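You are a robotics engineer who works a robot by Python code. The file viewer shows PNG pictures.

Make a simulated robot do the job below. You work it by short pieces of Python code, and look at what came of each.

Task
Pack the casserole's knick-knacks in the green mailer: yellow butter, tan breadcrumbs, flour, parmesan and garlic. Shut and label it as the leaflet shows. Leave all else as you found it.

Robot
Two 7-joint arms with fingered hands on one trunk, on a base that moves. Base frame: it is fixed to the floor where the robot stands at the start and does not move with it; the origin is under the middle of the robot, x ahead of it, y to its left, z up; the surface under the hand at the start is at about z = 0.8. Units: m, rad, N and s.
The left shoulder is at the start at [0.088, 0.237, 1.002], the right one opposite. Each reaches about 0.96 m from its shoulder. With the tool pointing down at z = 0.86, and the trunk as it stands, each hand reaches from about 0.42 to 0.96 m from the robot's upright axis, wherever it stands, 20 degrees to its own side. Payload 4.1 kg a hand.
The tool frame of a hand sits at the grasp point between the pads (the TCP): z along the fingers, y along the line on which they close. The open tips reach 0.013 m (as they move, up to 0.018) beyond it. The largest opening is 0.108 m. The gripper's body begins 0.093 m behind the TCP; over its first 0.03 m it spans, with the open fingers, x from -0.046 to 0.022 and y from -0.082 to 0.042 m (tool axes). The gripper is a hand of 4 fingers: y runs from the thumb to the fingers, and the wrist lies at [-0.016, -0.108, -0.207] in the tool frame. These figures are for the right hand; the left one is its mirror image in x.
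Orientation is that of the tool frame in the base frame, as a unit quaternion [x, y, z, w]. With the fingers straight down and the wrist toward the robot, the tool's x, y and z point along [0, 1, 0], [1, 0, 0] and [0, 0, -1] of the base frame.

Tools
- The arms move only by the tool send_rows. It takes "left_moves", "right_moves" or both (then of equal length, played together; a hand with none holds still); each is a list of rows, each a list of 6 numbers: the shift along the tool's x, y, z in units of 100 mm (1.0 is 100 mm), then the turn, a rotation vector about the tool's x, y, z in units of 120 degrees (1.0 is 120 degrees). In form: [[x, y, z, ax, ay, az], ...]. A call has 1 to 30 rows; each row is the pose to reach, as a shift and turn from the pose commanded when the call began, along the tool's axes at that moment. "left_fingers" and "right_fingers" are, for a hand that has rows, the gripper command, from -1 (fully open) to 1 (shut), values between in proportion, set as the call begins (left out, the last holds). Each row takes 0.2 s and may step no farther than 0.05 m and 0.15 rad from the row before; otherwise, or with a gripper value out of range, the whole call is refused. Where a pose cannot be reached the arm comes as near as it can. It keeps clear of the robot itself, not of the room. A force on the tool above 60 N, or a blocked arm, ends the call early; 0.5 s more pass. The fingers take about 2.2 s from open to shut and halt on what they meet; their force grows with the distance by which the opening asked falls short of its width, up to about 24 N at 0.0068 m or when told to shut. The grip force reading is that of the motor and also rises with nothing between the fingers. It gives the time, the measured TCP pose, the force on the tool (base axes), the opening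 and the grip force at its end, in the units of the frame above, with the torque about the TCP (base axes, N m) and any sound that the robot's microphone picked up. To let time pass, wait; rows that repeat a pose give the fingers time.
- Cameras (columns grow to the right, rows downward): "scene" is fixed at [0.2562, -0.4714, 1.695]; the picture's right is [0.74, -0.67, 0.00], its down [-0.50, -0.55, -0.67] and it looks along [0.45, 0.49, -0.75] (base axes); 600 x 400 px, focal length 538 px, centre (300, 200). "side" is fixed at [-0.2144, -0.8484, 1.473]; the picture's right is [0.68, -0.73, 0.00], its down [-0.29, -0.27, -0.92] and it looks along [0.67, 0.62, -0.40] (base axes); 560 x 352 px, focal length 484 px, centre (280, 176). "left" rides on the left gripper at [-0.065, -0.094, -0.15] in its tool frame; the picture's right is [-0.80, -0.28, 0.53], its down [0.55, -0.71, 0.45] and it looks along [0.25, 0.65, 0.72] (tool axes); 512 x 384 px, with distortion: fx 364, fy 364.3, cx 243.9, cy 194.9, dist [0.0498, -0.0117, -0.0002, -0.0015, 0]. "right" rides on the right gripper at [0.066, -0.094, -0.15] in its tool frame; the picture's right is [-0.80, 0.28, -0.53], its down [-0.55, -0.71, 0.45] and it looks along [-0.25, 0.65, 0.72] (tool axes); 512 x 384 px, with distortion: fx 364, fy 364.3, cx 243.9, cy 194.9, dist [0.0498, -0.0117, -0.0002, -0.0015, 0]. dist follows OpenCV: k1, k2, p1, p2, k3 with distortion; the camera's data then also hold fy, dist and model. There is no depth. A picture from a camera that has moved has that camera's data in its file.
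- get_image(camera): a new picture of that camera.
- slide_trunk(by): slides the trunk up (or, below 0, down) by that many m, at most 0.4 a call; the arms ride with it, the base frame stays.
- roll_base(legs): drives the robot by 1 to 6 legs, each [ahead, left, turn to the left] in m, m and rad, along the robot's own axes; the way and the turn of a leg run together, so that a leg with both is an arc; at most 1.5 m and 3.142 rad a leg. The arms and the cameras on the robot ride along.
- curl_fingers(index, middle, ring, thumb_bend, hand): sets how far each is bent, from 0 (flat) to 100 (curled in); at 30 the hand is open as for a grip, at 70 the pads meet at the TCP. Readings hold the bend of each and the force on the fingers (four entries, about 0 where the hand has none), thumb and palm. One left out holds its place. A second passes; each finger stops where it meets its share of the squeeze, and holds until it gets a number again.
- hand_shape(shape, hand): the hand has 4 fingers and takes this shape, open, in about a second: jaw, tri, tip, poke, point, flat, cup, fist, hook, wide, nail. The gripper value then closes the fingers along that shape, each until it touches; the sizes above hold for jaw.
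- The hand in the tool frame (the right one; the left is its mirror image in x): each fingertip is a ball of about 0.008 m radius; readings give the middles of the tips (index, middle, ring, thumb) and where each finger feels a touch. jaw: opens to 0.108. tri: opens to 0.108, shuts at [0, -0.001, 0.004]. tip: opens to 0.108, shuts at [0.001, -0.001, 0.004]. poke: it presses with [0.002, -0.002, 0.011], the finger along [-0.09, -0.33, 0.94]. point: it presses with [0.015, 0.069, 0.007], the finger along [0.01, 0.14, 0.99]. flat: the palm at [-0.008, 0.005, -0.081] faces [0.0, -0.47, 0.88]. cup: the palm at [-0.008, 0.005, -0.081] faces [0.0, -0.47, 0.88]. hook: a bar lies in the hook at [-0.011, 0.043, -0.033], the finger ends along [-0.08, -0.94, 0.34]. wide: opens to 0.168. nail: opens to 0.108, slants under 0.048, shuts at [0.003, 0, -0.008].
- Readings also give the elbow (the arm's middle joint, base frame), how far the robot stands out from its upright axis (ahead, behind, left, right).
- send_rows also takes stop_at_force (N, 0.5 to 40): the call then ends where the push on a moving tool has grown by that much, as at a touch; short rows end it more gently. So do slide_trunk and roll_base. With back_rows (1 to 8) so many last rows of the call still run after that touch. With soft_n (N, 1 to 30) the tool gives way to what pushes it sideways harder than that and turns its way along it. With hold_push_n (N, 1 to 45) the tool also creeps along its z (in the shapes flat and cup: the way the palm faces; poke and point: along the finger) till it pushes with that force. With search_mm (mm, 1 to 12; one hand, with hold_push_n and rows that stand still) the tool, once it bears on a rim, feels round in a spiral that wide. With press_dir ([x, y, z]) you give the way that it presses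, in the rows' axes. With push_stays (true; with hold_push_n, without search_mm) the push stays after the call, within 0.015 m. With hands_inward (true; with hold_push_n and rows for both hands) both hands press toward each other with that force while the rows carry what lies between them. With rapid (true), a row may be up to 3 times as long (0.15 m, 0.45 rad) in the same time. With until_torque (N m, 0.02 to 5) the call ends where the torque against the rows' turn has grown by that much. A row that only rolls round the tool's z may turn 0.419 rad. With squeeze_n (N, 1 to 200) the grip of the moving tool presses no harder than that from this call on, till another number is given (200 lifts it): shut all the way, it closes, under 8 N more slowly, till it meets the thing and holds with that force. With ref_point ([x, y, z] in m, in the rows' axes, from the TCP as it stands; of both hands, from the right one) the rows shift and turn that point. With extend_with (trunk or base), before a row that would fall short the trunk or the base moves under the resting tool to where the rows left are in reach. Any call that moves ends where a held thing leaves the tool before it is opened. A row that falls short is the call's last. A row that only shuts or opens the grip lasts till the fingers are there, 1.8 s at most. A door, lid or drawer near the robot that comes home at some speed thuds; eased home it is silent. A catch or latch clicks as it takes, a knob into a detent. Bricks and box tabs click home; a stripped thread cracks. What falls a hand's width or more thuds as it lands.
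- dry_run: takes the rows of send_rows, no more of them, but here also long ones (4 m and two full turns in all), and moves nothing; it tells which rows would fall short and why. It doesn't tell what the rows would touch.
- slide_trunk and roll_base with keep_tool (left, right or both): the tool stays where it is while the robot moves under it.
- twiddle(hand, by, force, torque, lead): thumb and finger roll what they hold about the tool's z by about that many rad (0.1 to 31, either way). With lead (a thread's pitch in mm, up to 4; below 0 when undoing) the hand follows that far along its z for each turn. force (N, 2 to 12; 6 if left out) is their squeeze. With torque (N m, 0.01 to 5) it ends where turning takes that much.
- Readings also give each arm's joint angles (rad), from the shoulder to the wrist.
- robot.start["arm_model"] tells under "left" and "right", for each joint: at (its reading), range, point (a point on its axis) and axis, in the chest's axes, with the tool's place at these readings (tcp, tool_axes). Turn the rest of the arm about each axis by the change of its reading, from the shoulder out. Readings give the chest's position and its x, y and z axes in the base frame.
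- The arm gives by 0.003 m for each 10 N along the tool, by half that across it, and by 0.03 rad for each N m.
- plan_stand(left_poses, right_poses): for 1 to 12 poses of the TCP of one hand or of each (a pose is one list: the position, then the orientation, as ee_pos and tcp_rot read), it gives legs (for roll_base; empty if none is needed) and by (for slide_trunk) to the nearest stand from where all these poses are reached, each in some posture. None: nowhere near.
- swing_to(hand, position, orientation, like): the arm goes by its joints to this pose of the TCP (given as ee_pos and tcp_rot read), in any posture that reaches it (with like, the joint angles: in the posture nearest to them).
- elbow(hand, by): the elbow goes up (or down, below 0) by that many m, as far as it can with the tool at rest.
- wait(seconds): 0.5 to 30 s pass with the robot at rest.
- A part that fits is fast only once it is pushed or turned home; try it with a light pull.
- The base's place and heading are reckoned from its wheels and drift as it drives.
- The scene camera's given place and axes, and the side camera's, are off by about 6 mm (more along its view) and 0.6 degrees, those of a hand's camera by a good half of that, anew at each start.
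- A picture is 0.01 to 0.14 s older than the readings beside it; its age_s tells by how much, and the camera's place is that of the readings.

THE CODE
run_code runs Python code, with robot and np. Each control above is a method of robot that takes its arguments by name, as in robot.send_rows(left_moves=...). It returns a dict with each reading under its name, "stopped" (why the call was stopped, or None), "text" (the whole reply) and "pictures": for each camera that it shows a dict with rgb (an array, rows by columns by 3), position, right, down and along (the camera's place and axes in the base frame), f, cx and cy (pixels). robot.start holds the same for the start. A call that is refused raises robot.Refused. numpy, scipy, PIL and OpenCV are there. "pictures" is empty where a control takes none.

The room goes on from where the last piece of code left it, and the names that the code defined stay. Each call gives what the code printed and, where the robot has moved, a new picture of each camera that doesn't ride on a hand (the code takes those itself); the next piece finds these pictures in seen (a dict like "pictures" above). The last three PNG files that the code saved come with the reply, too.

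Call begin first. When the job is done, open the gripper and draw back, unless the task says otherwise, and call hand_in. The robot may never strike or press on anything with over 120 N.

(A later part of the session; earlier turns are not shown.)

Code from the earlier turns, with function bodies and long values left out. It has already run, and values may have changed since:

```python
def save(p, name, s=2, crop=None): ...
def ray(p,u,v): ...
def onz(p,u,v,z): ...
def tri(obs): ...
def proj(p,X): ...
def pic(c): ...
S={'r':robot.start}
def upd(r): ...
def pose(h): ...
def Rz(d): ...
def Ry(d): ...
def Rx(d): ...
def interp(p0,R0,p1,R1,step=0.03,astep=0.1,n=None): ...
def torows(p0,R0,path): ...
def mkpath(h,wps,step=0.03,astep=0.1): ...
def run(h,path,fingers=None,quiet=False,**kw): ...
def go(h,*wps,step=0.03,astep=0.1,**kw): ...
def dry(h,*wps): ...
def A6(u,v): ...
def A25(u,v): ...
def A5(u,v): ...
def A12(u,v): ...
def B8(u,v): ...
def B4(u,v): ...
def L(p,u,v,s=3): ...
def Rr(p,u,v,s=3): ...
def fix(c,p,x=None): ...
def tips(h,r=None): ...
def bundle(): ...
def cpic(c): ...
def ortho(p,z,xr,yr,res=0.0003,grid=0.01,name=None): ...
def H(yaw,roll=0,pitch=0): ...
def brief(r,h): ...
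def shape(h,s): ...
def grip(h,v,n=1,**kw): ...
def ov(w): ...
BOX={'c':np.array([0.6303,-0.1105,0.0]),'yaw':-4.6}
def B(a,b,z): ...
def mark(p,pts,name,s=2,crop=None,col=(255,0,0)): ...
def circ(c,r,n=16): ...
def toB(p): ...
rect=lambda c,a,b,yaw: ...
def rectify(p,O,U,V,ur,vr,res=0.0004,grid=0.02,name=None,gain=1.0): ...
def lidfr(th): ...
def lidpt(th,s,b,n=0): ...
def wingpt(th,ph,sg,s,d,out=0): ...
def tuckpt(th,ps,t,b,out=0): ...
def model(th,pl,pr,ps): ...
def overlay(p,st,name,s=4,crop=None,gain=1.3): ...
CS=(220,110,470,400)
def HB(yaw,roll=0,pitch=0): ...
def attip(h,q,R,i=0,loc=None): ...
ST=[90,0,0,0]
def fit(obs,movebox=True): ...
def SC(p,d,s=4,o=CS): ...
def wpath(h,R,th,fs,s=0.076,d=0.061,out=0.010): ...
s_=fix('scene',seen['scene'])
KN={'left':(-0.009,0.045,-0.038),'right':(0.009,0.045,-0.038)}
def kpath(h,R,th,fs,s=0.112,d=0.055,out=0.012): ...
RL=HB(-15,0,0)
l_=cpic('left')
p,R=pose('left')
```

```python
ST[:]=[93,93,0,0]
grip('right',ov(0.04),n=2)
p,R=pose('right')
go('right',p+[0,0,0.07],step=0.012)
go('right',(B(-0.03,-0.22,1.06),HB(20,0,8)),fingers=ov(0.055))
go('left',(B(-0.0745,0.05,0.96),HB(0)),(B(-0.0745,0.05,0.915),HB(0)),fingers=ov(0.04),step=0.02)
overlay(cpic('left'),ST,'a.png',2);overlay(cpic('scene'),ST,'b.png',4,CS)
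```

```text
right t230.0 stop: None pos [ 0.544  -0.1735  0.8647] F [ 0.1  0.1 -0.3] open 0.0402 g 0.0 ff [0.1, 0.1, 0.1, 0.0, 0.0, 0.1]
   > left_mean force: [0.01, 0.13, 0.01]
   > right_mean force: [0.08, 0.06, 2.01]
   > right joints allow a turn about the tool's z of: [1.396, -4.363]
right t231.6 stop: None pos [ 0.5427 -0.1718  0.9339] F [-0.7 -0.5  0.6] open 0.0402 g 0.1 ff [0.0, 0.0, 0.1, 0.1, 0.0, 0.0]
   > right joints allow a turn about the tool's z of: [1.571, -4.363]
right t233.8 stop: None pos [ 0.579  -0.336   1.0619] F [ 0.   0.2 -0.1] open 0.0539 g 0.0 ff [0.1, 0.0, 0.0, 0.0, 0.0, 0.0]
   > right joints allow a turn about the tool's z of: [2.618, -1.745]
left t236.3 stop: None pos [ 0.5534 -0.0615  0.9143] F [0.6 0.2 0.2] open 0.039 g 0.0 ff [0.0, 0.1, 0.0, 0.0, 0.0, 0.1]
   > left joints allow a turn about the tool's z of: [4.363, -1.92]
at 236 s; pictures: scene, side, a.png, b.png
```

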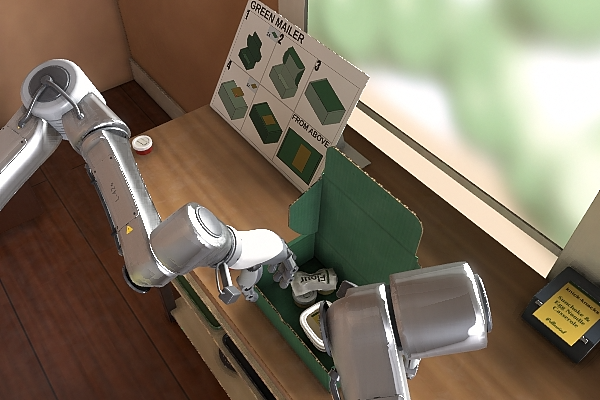

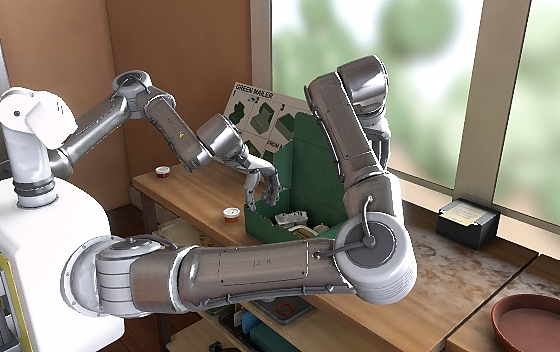

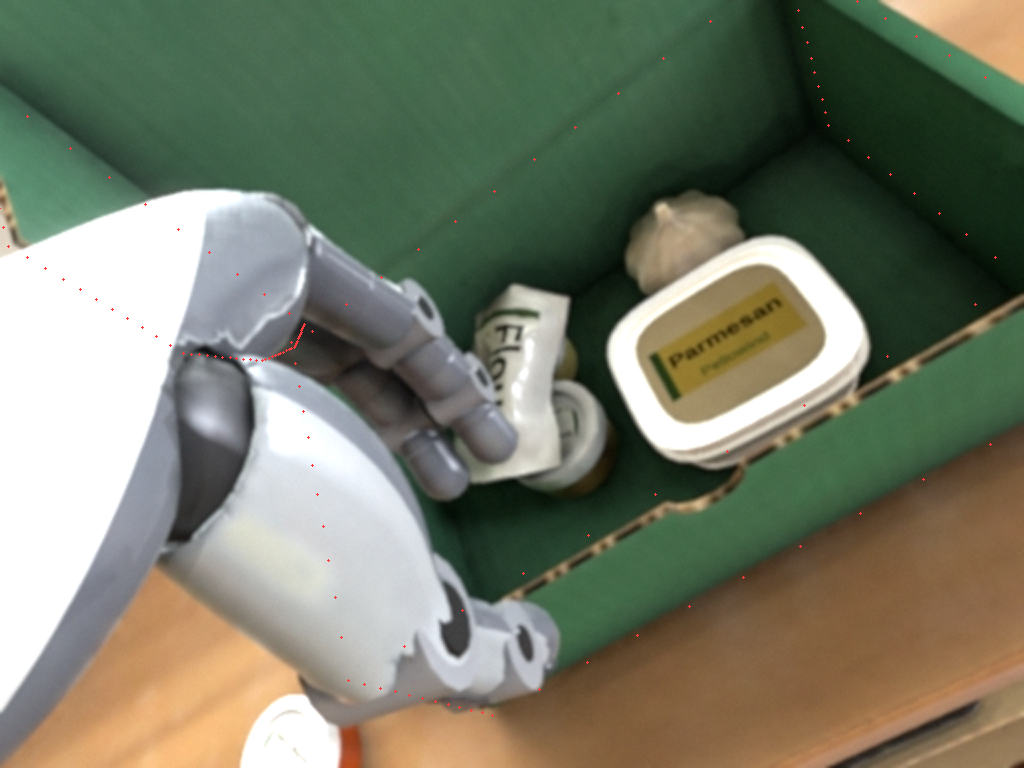

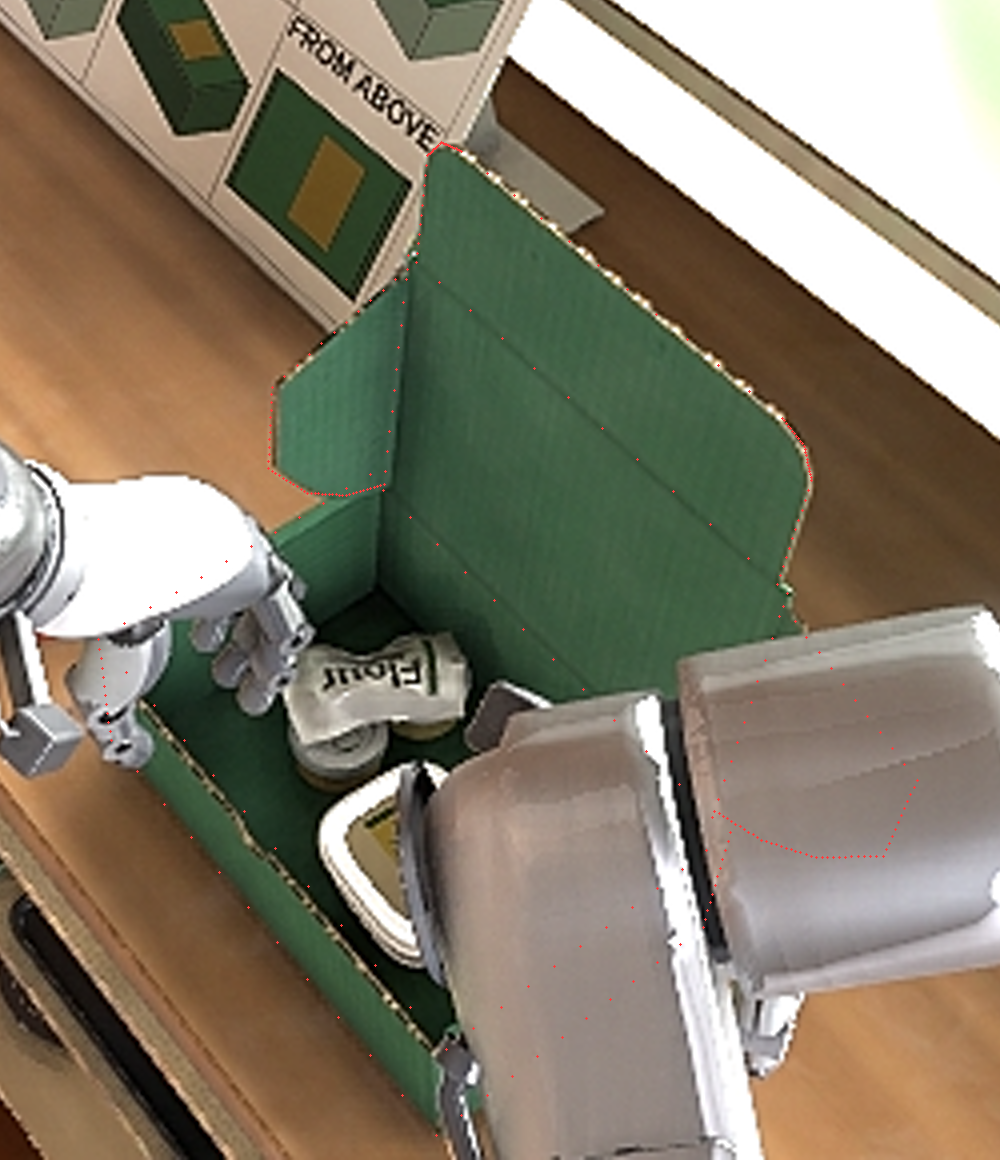

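```python
go('left',(B(-0.0735,0.048,0.874),HB(0)),step=0.008,stop_at_force=3)
go('left',(B(-0.0735,0.048,0.873),HB(0)),step=0.008)
r=grip('left',1,n=4,squeeze_n=16)
r=upd(robot.send_rows(left_moves=[[0]*6]*10,hold_push_n=9,push_stays=True));brief(r,'left')
RR=HB(20,0,8)
go('right',attip('right',(0.05,-0.24,1.07),RR),attip('right',(0.112,-0.176,1.06),RR))
go('right',attip('right',(0.112,-0.174,0.962),RR),step=0.015,stop_at_force=3)
print(toB(tips('right')[0]),S['r']['right_joint angles'])
overlay(cpic('left'),ST,'a.png',2);overlay(cpic('right'),ST,'b.png',2)
```

```text
left t238.3 stop: None pos [ 0.5587 -0.0674  0.875 ] F [ 0.  -0.7 -0.4] open 0.039 g 0.1 ff [0.0, 0.1, 0.1, 0.1, 0.0, 0.0]
   > left joints allow a turn about the tool's z of: [4.363, -1.745]
left t238.7 stop: None pos [ 0.5556 -0.0666  0.8719] F [ 0.  -0.3 -0.4] open 0.039 g 0.1 ff [0.0, 0.0, 0.0, 0.0, 0.0, 0.1]
   > left joints allow a turn about the tool's z of: [4.363, -1.745]
left t242.0 stop: None pos [ 0.5556 -0.0665  0.8722] F [-0.2  0.2 -0.5] open 0.0006 g 15.6 ff [5.4, 3.8, 3.6, 0.1, 13.0, 0.0]
   > left_mean force: [-0.25, 0.19, 0.0]
   > left_touch: [[-0.0069, -0.0043, 0.0032], [0.0097, -0.0028, 0.004], [0.0275, -0.0027, 0.0013], [-0.0009, -0.0061, 0.0019]]
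   > right_mean force: [0.04, 0.05, 0.16]
   > left joints allow a turn about the tool's z of: [4.363, -1.745]
left t244.5 stop: None pos [ 0.5572 -0.0671  0.8712] F [-0.2 -0.5  8. ] open 0.0013 g 16.1 ff [5.9, 5.0, 4.2, 0.1, 13.8, 0.0]
   > left_mean force: [0.4, -0.1, 8.3]
   > left_still pressing with: 9
   > left_touch: [[-0.0083, -0.0031, 0.003], [0.0105, -0.0041, 0.0033], [0.0278, -0.0038, -0.0003], [-0.0004, -0.0071, 0.0022]]
   > right_mean force: [0.28, 0.19, 0.13]
   > left joints allow a turn about the tool's z of: [4.363, -1.745]
right t246.2 stop: None pos [ 0.6941 -0.3216  1.0686] F [-0.1 -0.8  0.4] open 0.0539 g 0.1 ff [0.0, 0.1, 0.1, 0.1, 0.0, 0.1]
   > left_still pressing with: 9
   > left_touch: [[-0.0082, -0.004, 0.0024], [0.0105, -0.0035, 0.0044], [0.0276, -0.0041, 0.0005], [-0.0014, -0.0079, 0.0008]]
   > right joints allow a turn about the tool's z of: [2.269, -1.222]
right t250.6 stop: None pos [ 0.6914 -0.3216  0.971 ] F [ 0.1  0.3 -0.3] open 0.0539 g 0.2 ff [0.0, 0.1, 0.1, 0.0, 0.0, 0.0]
   > left_still pressing with: 9
   > left_touch: [[-0.0079, -0.0044, 0.003], [0.0116, -0.0032, 0.0042], [0.0272, -0.0044, 0.0005], [-0.0007, -0.0071, 0.0019]]
   > right joints allow a turn about the tool's z of: [2.443, -1.571]
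[ 0.1107 -0.1756  0.9613] [1.321, 1.197, -0.813, 1.717, 1.447, -1.497, 0.534]
at 251 s; pictures: scene, side, a.png, b.png
```

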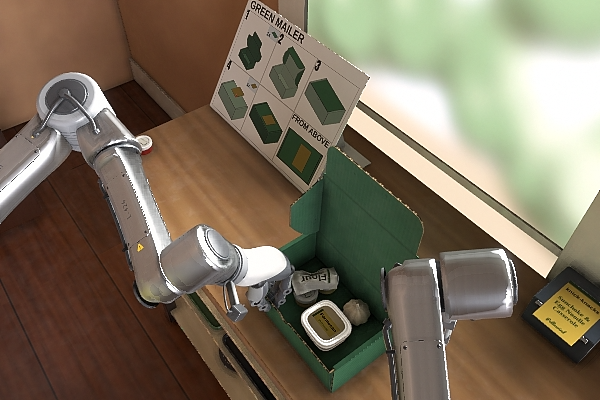

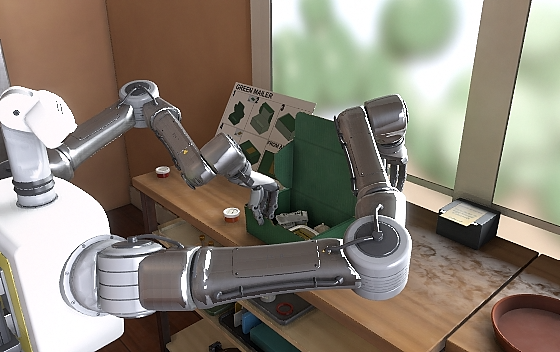

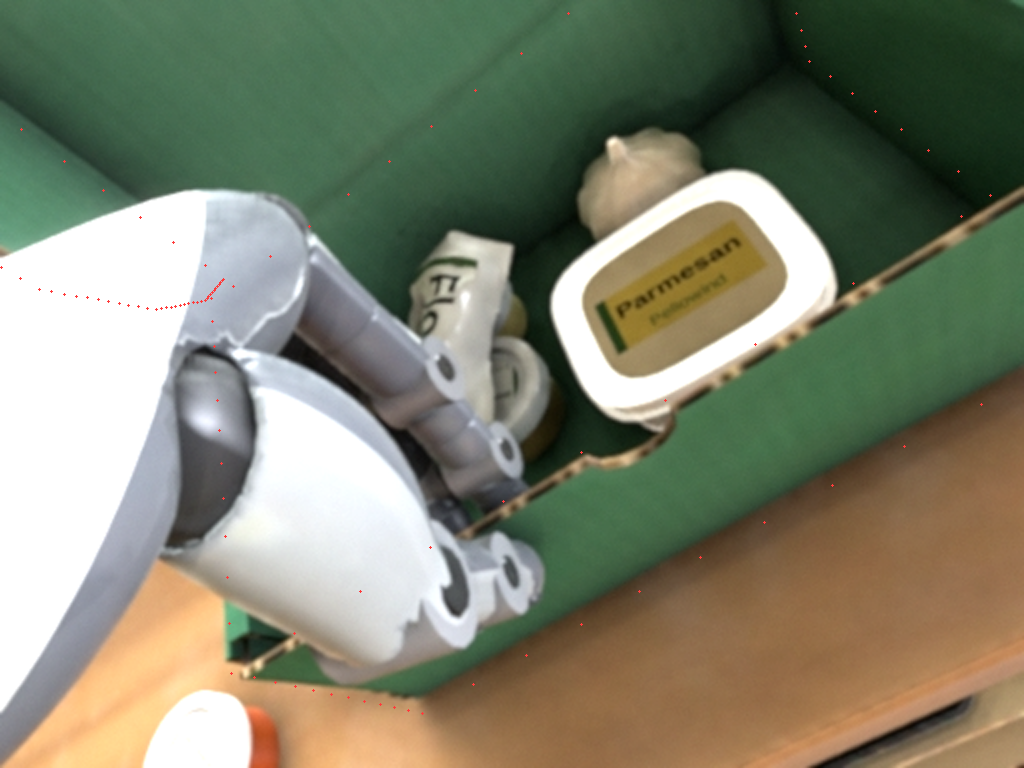

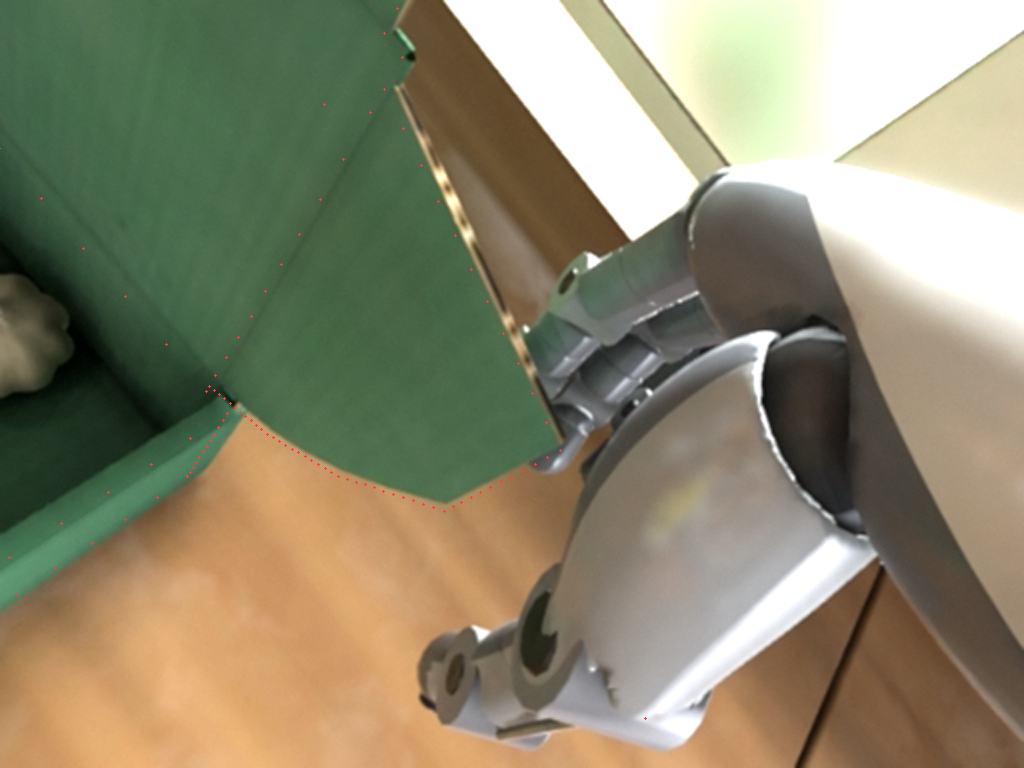

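```python
BOX['c']=BOX['c']+[0.002,-0.001,0]
go('right',wpath('right',RR,92,[-6])[0],step=0.01)
r=run('right',wpath('right',RR,90,range(-3,46,3))+wpath('right',RR,88,range(48,79,3)))
overlay(cpic('right'),(88,93,82,0),'a.png',2);overlay(cpic('scene'),(88,93,82,0),'b.png',4,CS)
```

```text
right t251.5 stop: None pos [ 0.6824 -0.3169  0.97  ] F [0.7 0.2 0.7] open 0.0539 g 0.0 ff [0.0, 0.0, 0.0, 0.0, 0.1, 0.0]
   > left_still pressing with: 9
   > left_touch: [[-0.0074, -0.0042, 0.0034], [0.01, -0.0042, 0.0041], [0.0264, -0.0046, -0.0001], [-0.0013, -0.0075, 0.0019]]
   > right joints allow a turn about the tool's z of: [2.618, -1.571]
right t257.6 stop: None pos [ 0.6047 -0.2756  0.9664] F [ 1.7 -2.8 -0.4] open 0.0539 g 0.0 ff [2.9, 0.1, 0.0, 0.0, 0.0, 0.1]
   > left_still pressing with: 9
   > left_touch: [[-0.0078, -0.0041, 0.0046], [0.0087, -0.0038, 0.0036], [0.028, -0.0037, -0.0001], [-0.0001, -0.0071, 0.0015]]
   > right_touch: [[0.019, 0.0447, -0.0436], -, -, -]
   > right joints allow a turn about the tool's z of: [2.793, -2.269]
at 258 s; pictures: scene, side, a.png, b.png
```

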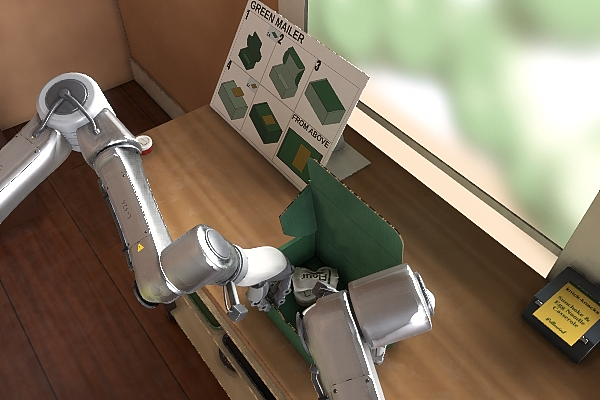

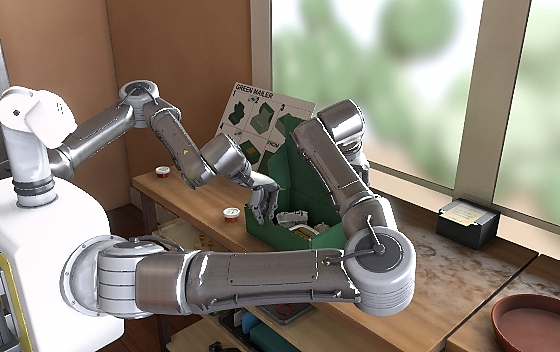

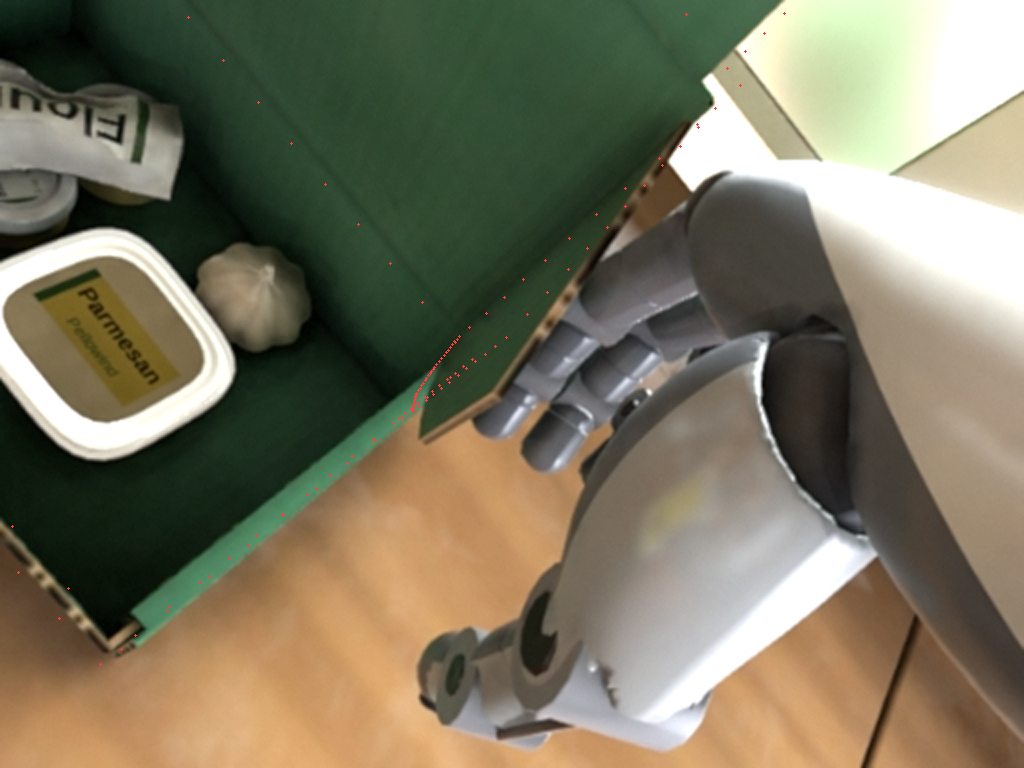

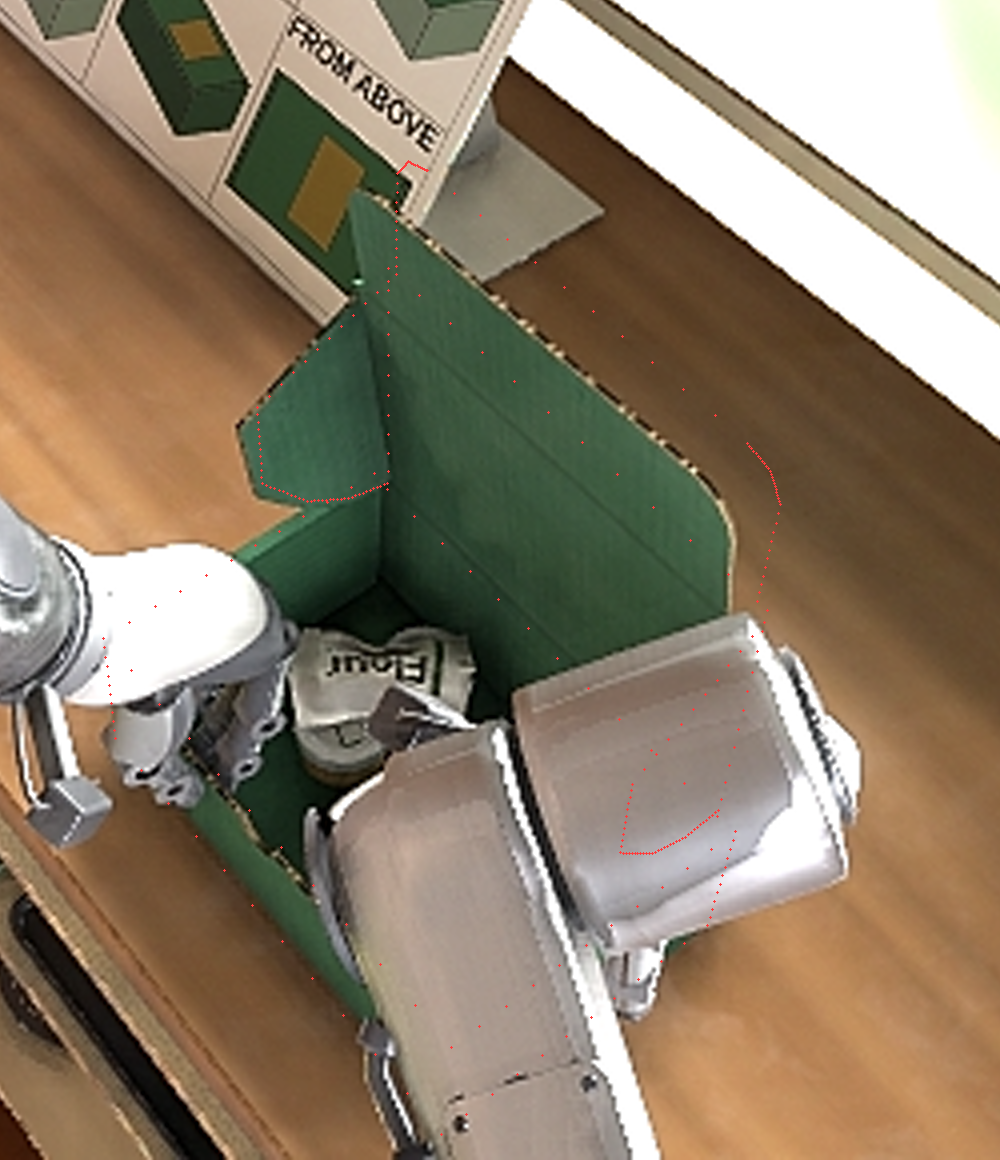

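```python
RR=HB(15,0,0)
go('right',kpath('right',RR,87,[76])[0],step=0.006,astep=0.04)
r=run('right',kpath('right',RR,88,range(80,101,4))+kpath('right',RR,90,range(104,125,4)))
r_=cpic('right');s_=cpic('scene');overlay(r_,(90,93,120,0),'a.png',2);overlay(s_,(90,93,120,0),'b.png',4,CS)
```

```text
right t259.2 stop: None pos [ 0.5979 -0.2751  0.9572] F [ 1.5 -1.3  0.5] open 0.0545 g 0.1 ff [1.6, 0.0, 0.1, 0.1, 0.1, 0.1]
   > left_still pressing with: 9
   > left_touch: [[-0.0084, -0.0032, 0.0047], [0.0104, -0.0038, 0.0048], [0.0282, -0.0037, -0.0001], [0.0, -0.0079, 0.0018]]
   > right_touch: [[0.0208, 0.0447, -0.0431], -, -, -]
   > right joints allow a turn about the tool's z of: [2.793, -3.665]
right t262.1 stop: None pos [ 0.6037 -0.2337  0.9554] F [ 0.  -1.5  0.1] open 0.0544 g 0.0 ff [1.8, 0.0, 0.0, 0.0, 0.0, 0.0]
   > left_still pressing with: 9
   > left_touch: [[-0.0078, -0.0024, 0.0034], [0.0104, -0.0036, 0.0039], [0.0283, -0.003, 0.0001], [-0.0015, -0.0063, 0.0014]]
   > right_touch: [[0.0176, 0.0529, -0.0387], -, -, -]
   > right joints allow a turn about the tool's z of: [2.618, -3.665]
at 262 s; pictures: scene, side, a.png, b.png
```

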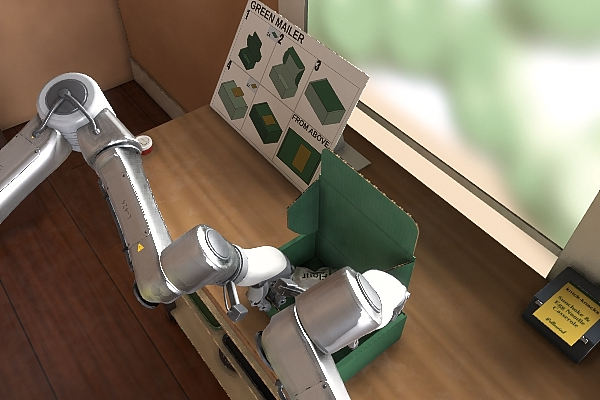

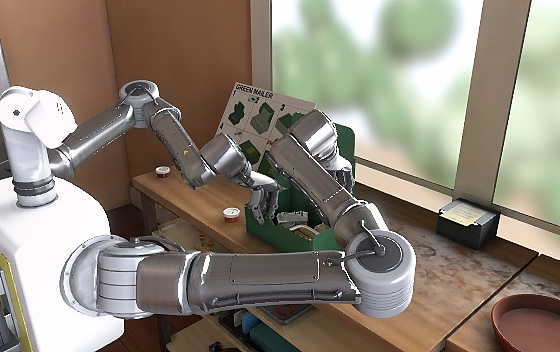

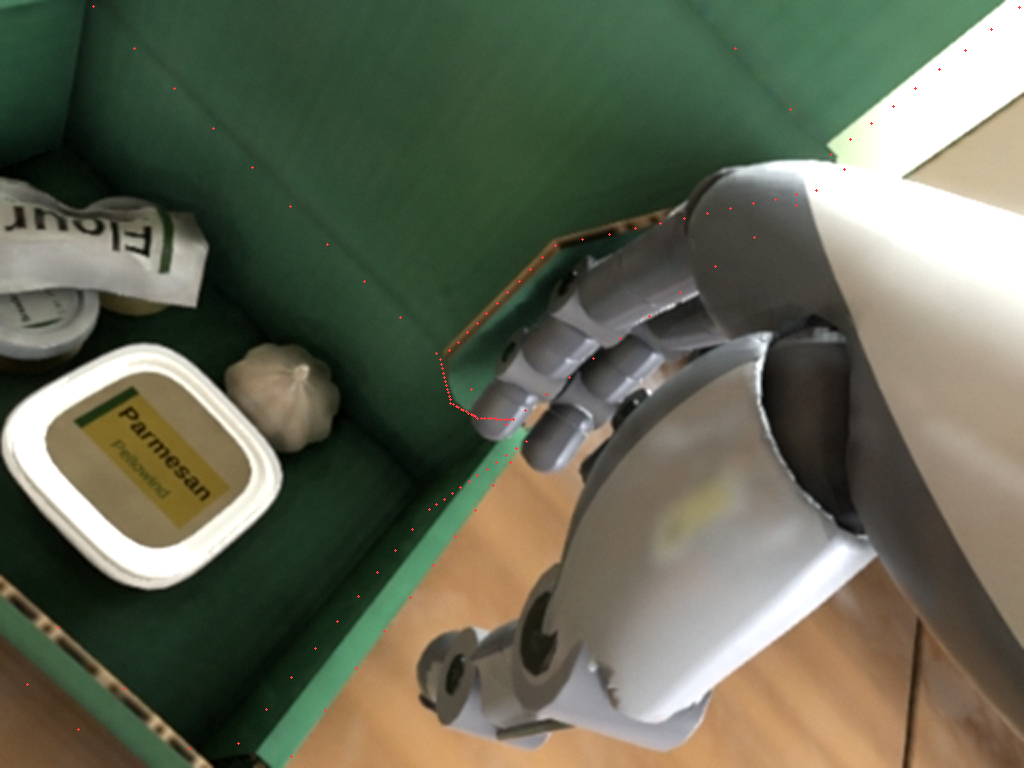

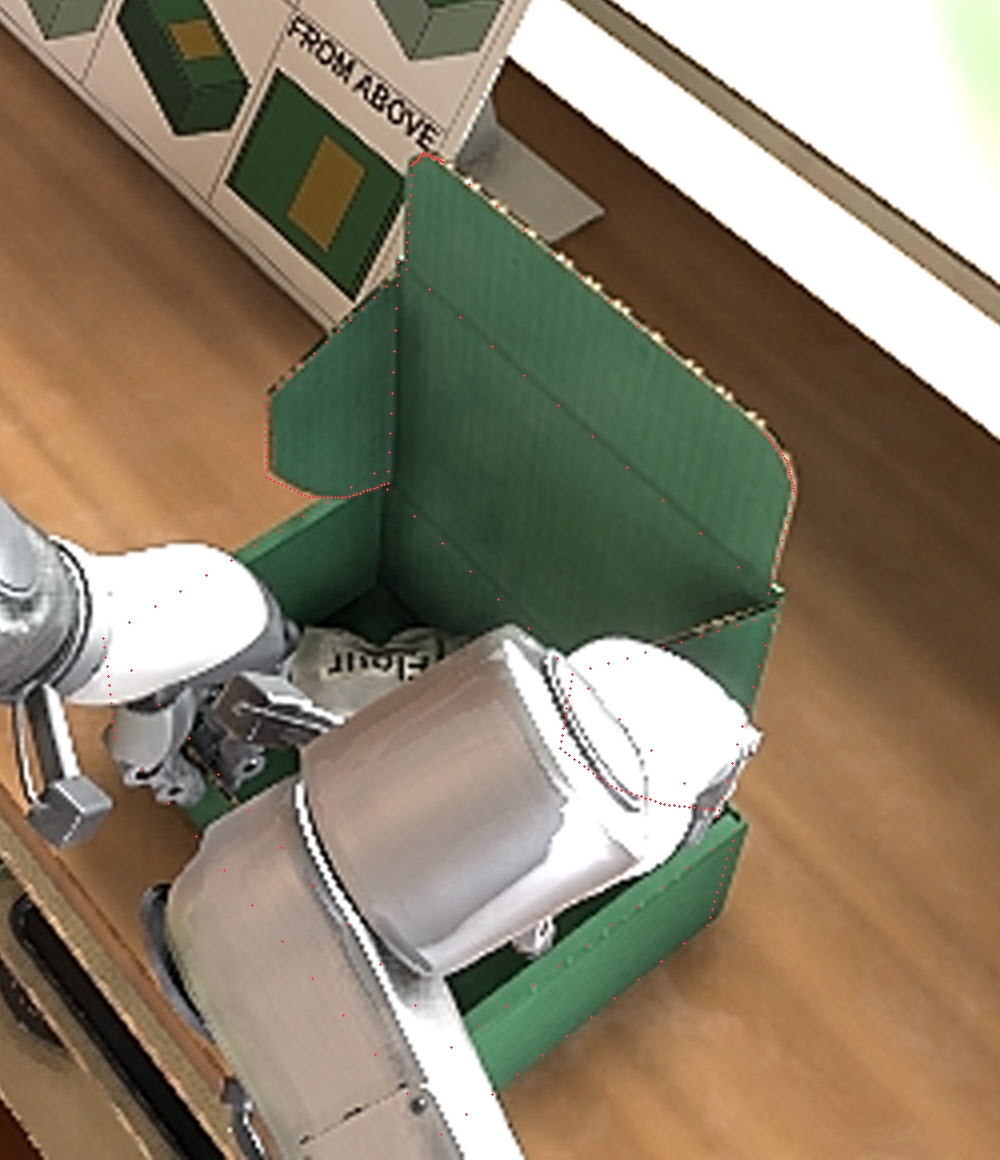

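```python
r=run('right',kpath('right',RR,90,[127,130,133,135]))
r=run('right',kpath('right',RR,91,range(130,69,-4)))
r_=cpic('right');overlay(r_,(92,93,93,0),'a.png',2)
p,R=pose('right')
go('right',p+[-0.02,-0.03,0.03],(B(-0.08,-0.32,1.02),HB(10)))
overlay(cpic('scene'),(92,93,93,0),'b.png',4,CS)
```

```text
right t263.4 stop: None pos [ 0.6104 -0.2214  0.9594] F [-0.6 -1.4  0.8] open 0.0547 g 0.1 ff [1.5, 0.0, 0.1, 0.0, 0.1, 0.0]
   > left_still pressing with: 9
   > left_touch: [[-0.0084, -0.0028, 0.0039], [0.0103, -0.0033, 0.004], [0.0283, -0.0027, 0.0002], [-0.0005, -0.0061, 0.0026]]
   > right_touch: [[0.0171, 0.0539, -0.0389], -, -, -]
   > right joints allow a turn about the tool's z of: [2.618, -3.665]
right t267.1 stop: None pos [ 0.6071 -0.2796  0.9594] F [-0.2  1.6 -0.2] open 0.054 g 0.1 ff [0.0, 0.0, 0.1, 0.0, 0.1, 0.1]
   > left_still pressing with: 9
   > left_touch: [[-0.0087, -0.0023, 0.0028], [0.0097, -0.0022, 0.0035], [0.028, -0.0035, 0.0005], [-0.0011, -0.0058, 0.0016]]
   > right joints allow a turn about the tool's z of: [2.793, -3.665]
right t269.1 stop: None pos [ 0.5221 -0.4331  1.0211] F [ 0.2  0.2 -0.1] open 0.054 g 0.0 ff [0.0, 0.0, 0.0, 0.0, 0.0, 0.0]
   > left_still pressing with: 9
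   > left_touch: [[-0.0072, -0.0023, 0.003], [0.0086, -0.0029, 0.0035], [0.0279, -0.0034, 0.0001], [-0.0007, -0.007, 0.0015]]
   > right joints allow a turn about the tool's z of: [2.618, -1.92]
at 269 s; pictures: scene, side, a.png, b.png
```

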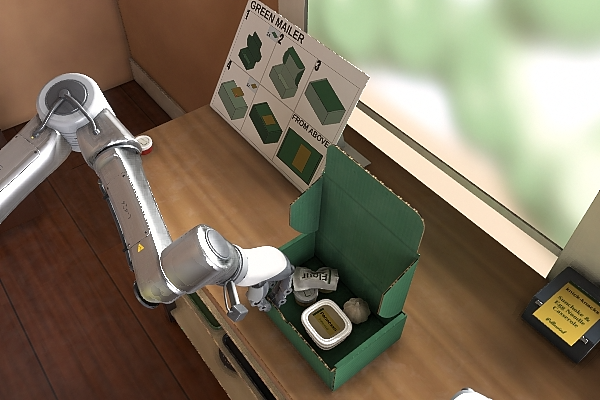

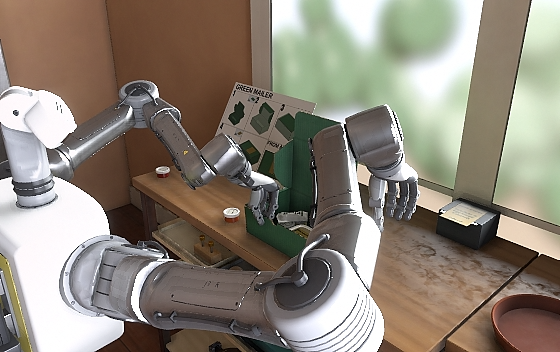

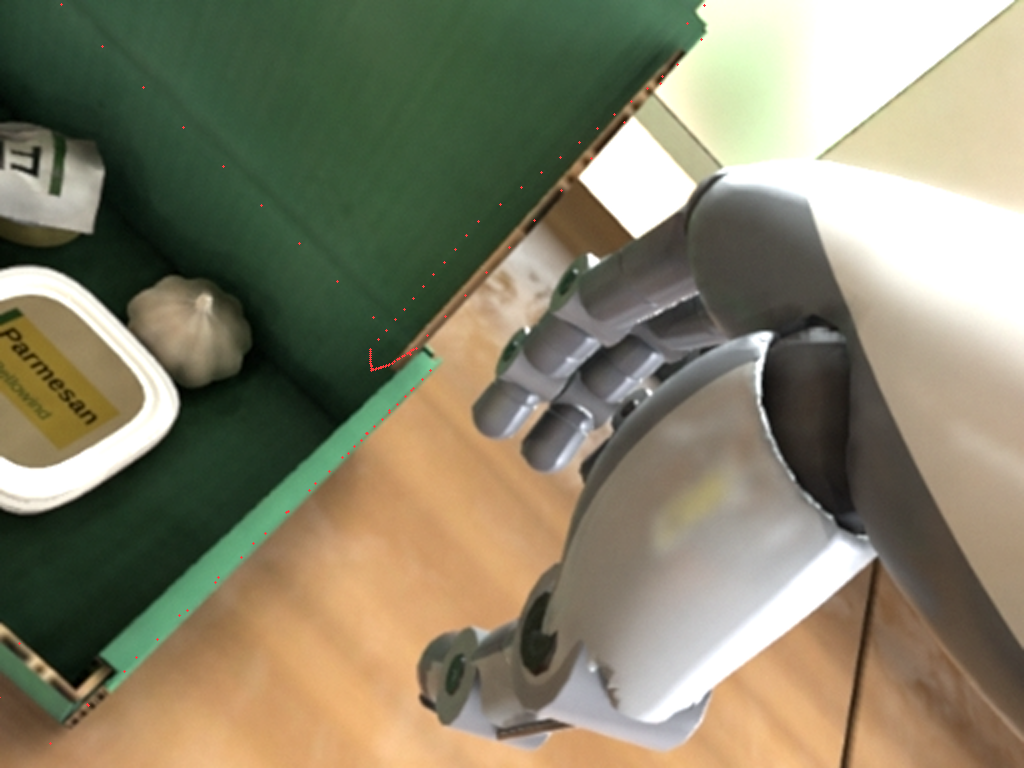

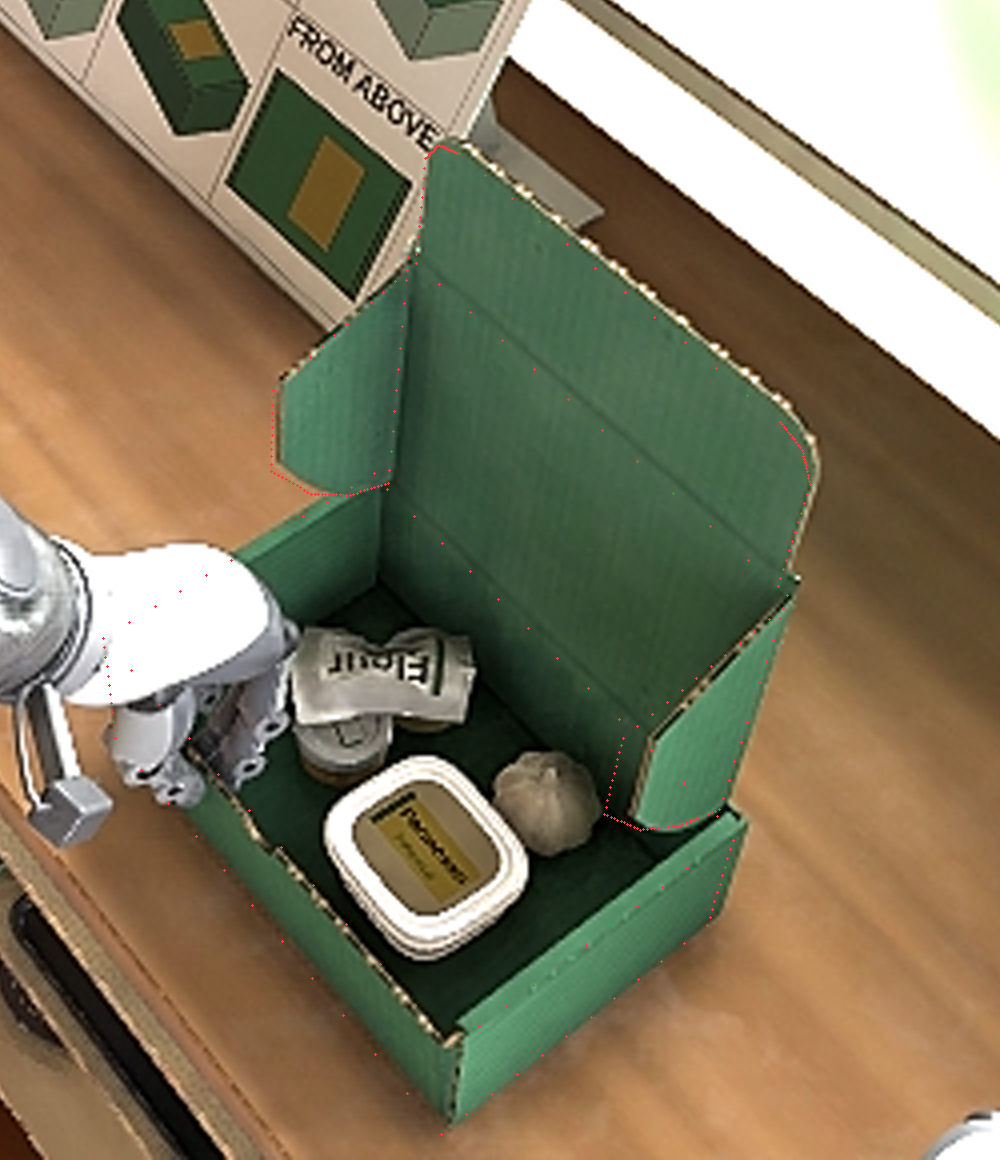

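```python
s_=fix('scene',seen['scene']);ST[:]=[93,93,88,0]
fit(SC(s_,dict(FRt=(462,1036),FRb=(453,1122),BRt=(746,818),BRb=(722,912),lidR=(797,580),wR=(652,738),wR2=(632,818),lidL=(414,253),wL=(281,380),wL2=(279,458)))+SC(r_,dict(FRt=(82,703),BRt=(440,362),lidR=(703,30)),2,(0,0)))
RR=HB(15,0,0)
a0=kpath('right',RR,91,[70])[0]
go('right',(a0[0]+[-0.02,-0.03,0.03],RR),a0)
r=run('right',kpath('right',RR,90,list(range(74,137,4))+[138]))
r_=cpic('right');overlay(r_,(92,93,134,0),'c.png',2)
r=run('right',kpath('right',RR,91,range(134,69,-4)))
r_=cpic('right');overlay(r_,(93,93,93,0),'a.png',2)
p,R=pose('right')
go('right',p+[-0.02,-0.03,0.03],(B(-0.08,-0.32,1.02),HB(10)))
overlay(cpic('scene'),(93,93,93,0),'b.png',4,CS)
```

```text
box [ 0.6295 -0.1199 -4.6974] angles [94.0515 92.9289 85.6721  0.    ] res [-2.4  1.9 -2.7  2.1 -2.5  2.2 -3.5  2.5  0.3  1.1 -0.2  0.9 -1.   0.5  1.2 -1.   0.3 -0.4 -0.7  0.9  3.7 -3.4 -4.7  2.1  0.9 -0.1]
right t271.0 stop: None pos [ 0.6078 -0.2776  0.9578] F [ 1.2 -0.2 -0.5] open 0.054 g 0.1 ff [0.1, 0.1, 0.0, 0.1, 0.0, 0.1]
   > left_still pressing with: 9
   > left_touch: [[-0.0084, -0.0027, 0.0032], [0.009, -0.0026, 0.0044], [0.0272, -0.0029, 0.0001], [-0.0012, -0.006, 0.0021]]
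   > right joints allow a turn about the tool's z of: [2.793, -3.665]
right t274.9 stop: None pos [ 0.6131 -0.2246  0.9568] F [ 0.1 -0.4  0.1] open 0.0541 g 0.2 ff [1.6, 0.1, 0.0, 0.1, 0.1, 0.0]
   > left_still pressing with: 9
   > left_touch: [[-0.0079, -0.0032, 0.0023], [0.0104, -0.0027, 0.0042], [0.0281, -0.0032, 0.0005], [-0.0004, -0.0073, 0.0016]]
   > right_touch: [[0.0172, 0.0517, -0.0394], -, -, -]
   > right joints allow a turn about the tool's z of: [2.793, -3.665]
  !! off target 0.0063 m 0.006 rad
right t278.8 stop: None pos [ 0.6083 -0.2817  0.9616] F [0.6 0.8 0. ] open 0.0543 g 0.1 ff [0.1, 0.0, 0.0, 0.0, 0.0, 0.1]
   > left_still pressing with: 9
   > left_touch: [[-0.0078, -0.0049, 0.0036], [0.0107, -0.004, 0.0044], [0.028, -0.0039, 0.0003], [0.0004, -0.0071, 0.0009]]
   > right joints allow a turn about the tool's z of: [2.793, -3.491]
right t280.7 stop: None pos [ 0.5239 -0.4307  1.0165] F [0.2 0.6 0.2] open 0.0543 g 0.0 ff [0.1, 0.0, 0.0, 0.0, 0.1, 0.0]
   > left_still pressing with: 9
   > left_touch: [[-0.008, -0.0048, 0.0033], [0.0113, -0.0039, 0.0032], [0.0281, -0.0036, 0.0002], [0.0001, -0.0071, 0.0028]]
   > right joints allow a turn about the tool's z of: [2.618, -1.92]
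at 281 s; pictures: scene, side, c.png, a.png, b.png
```

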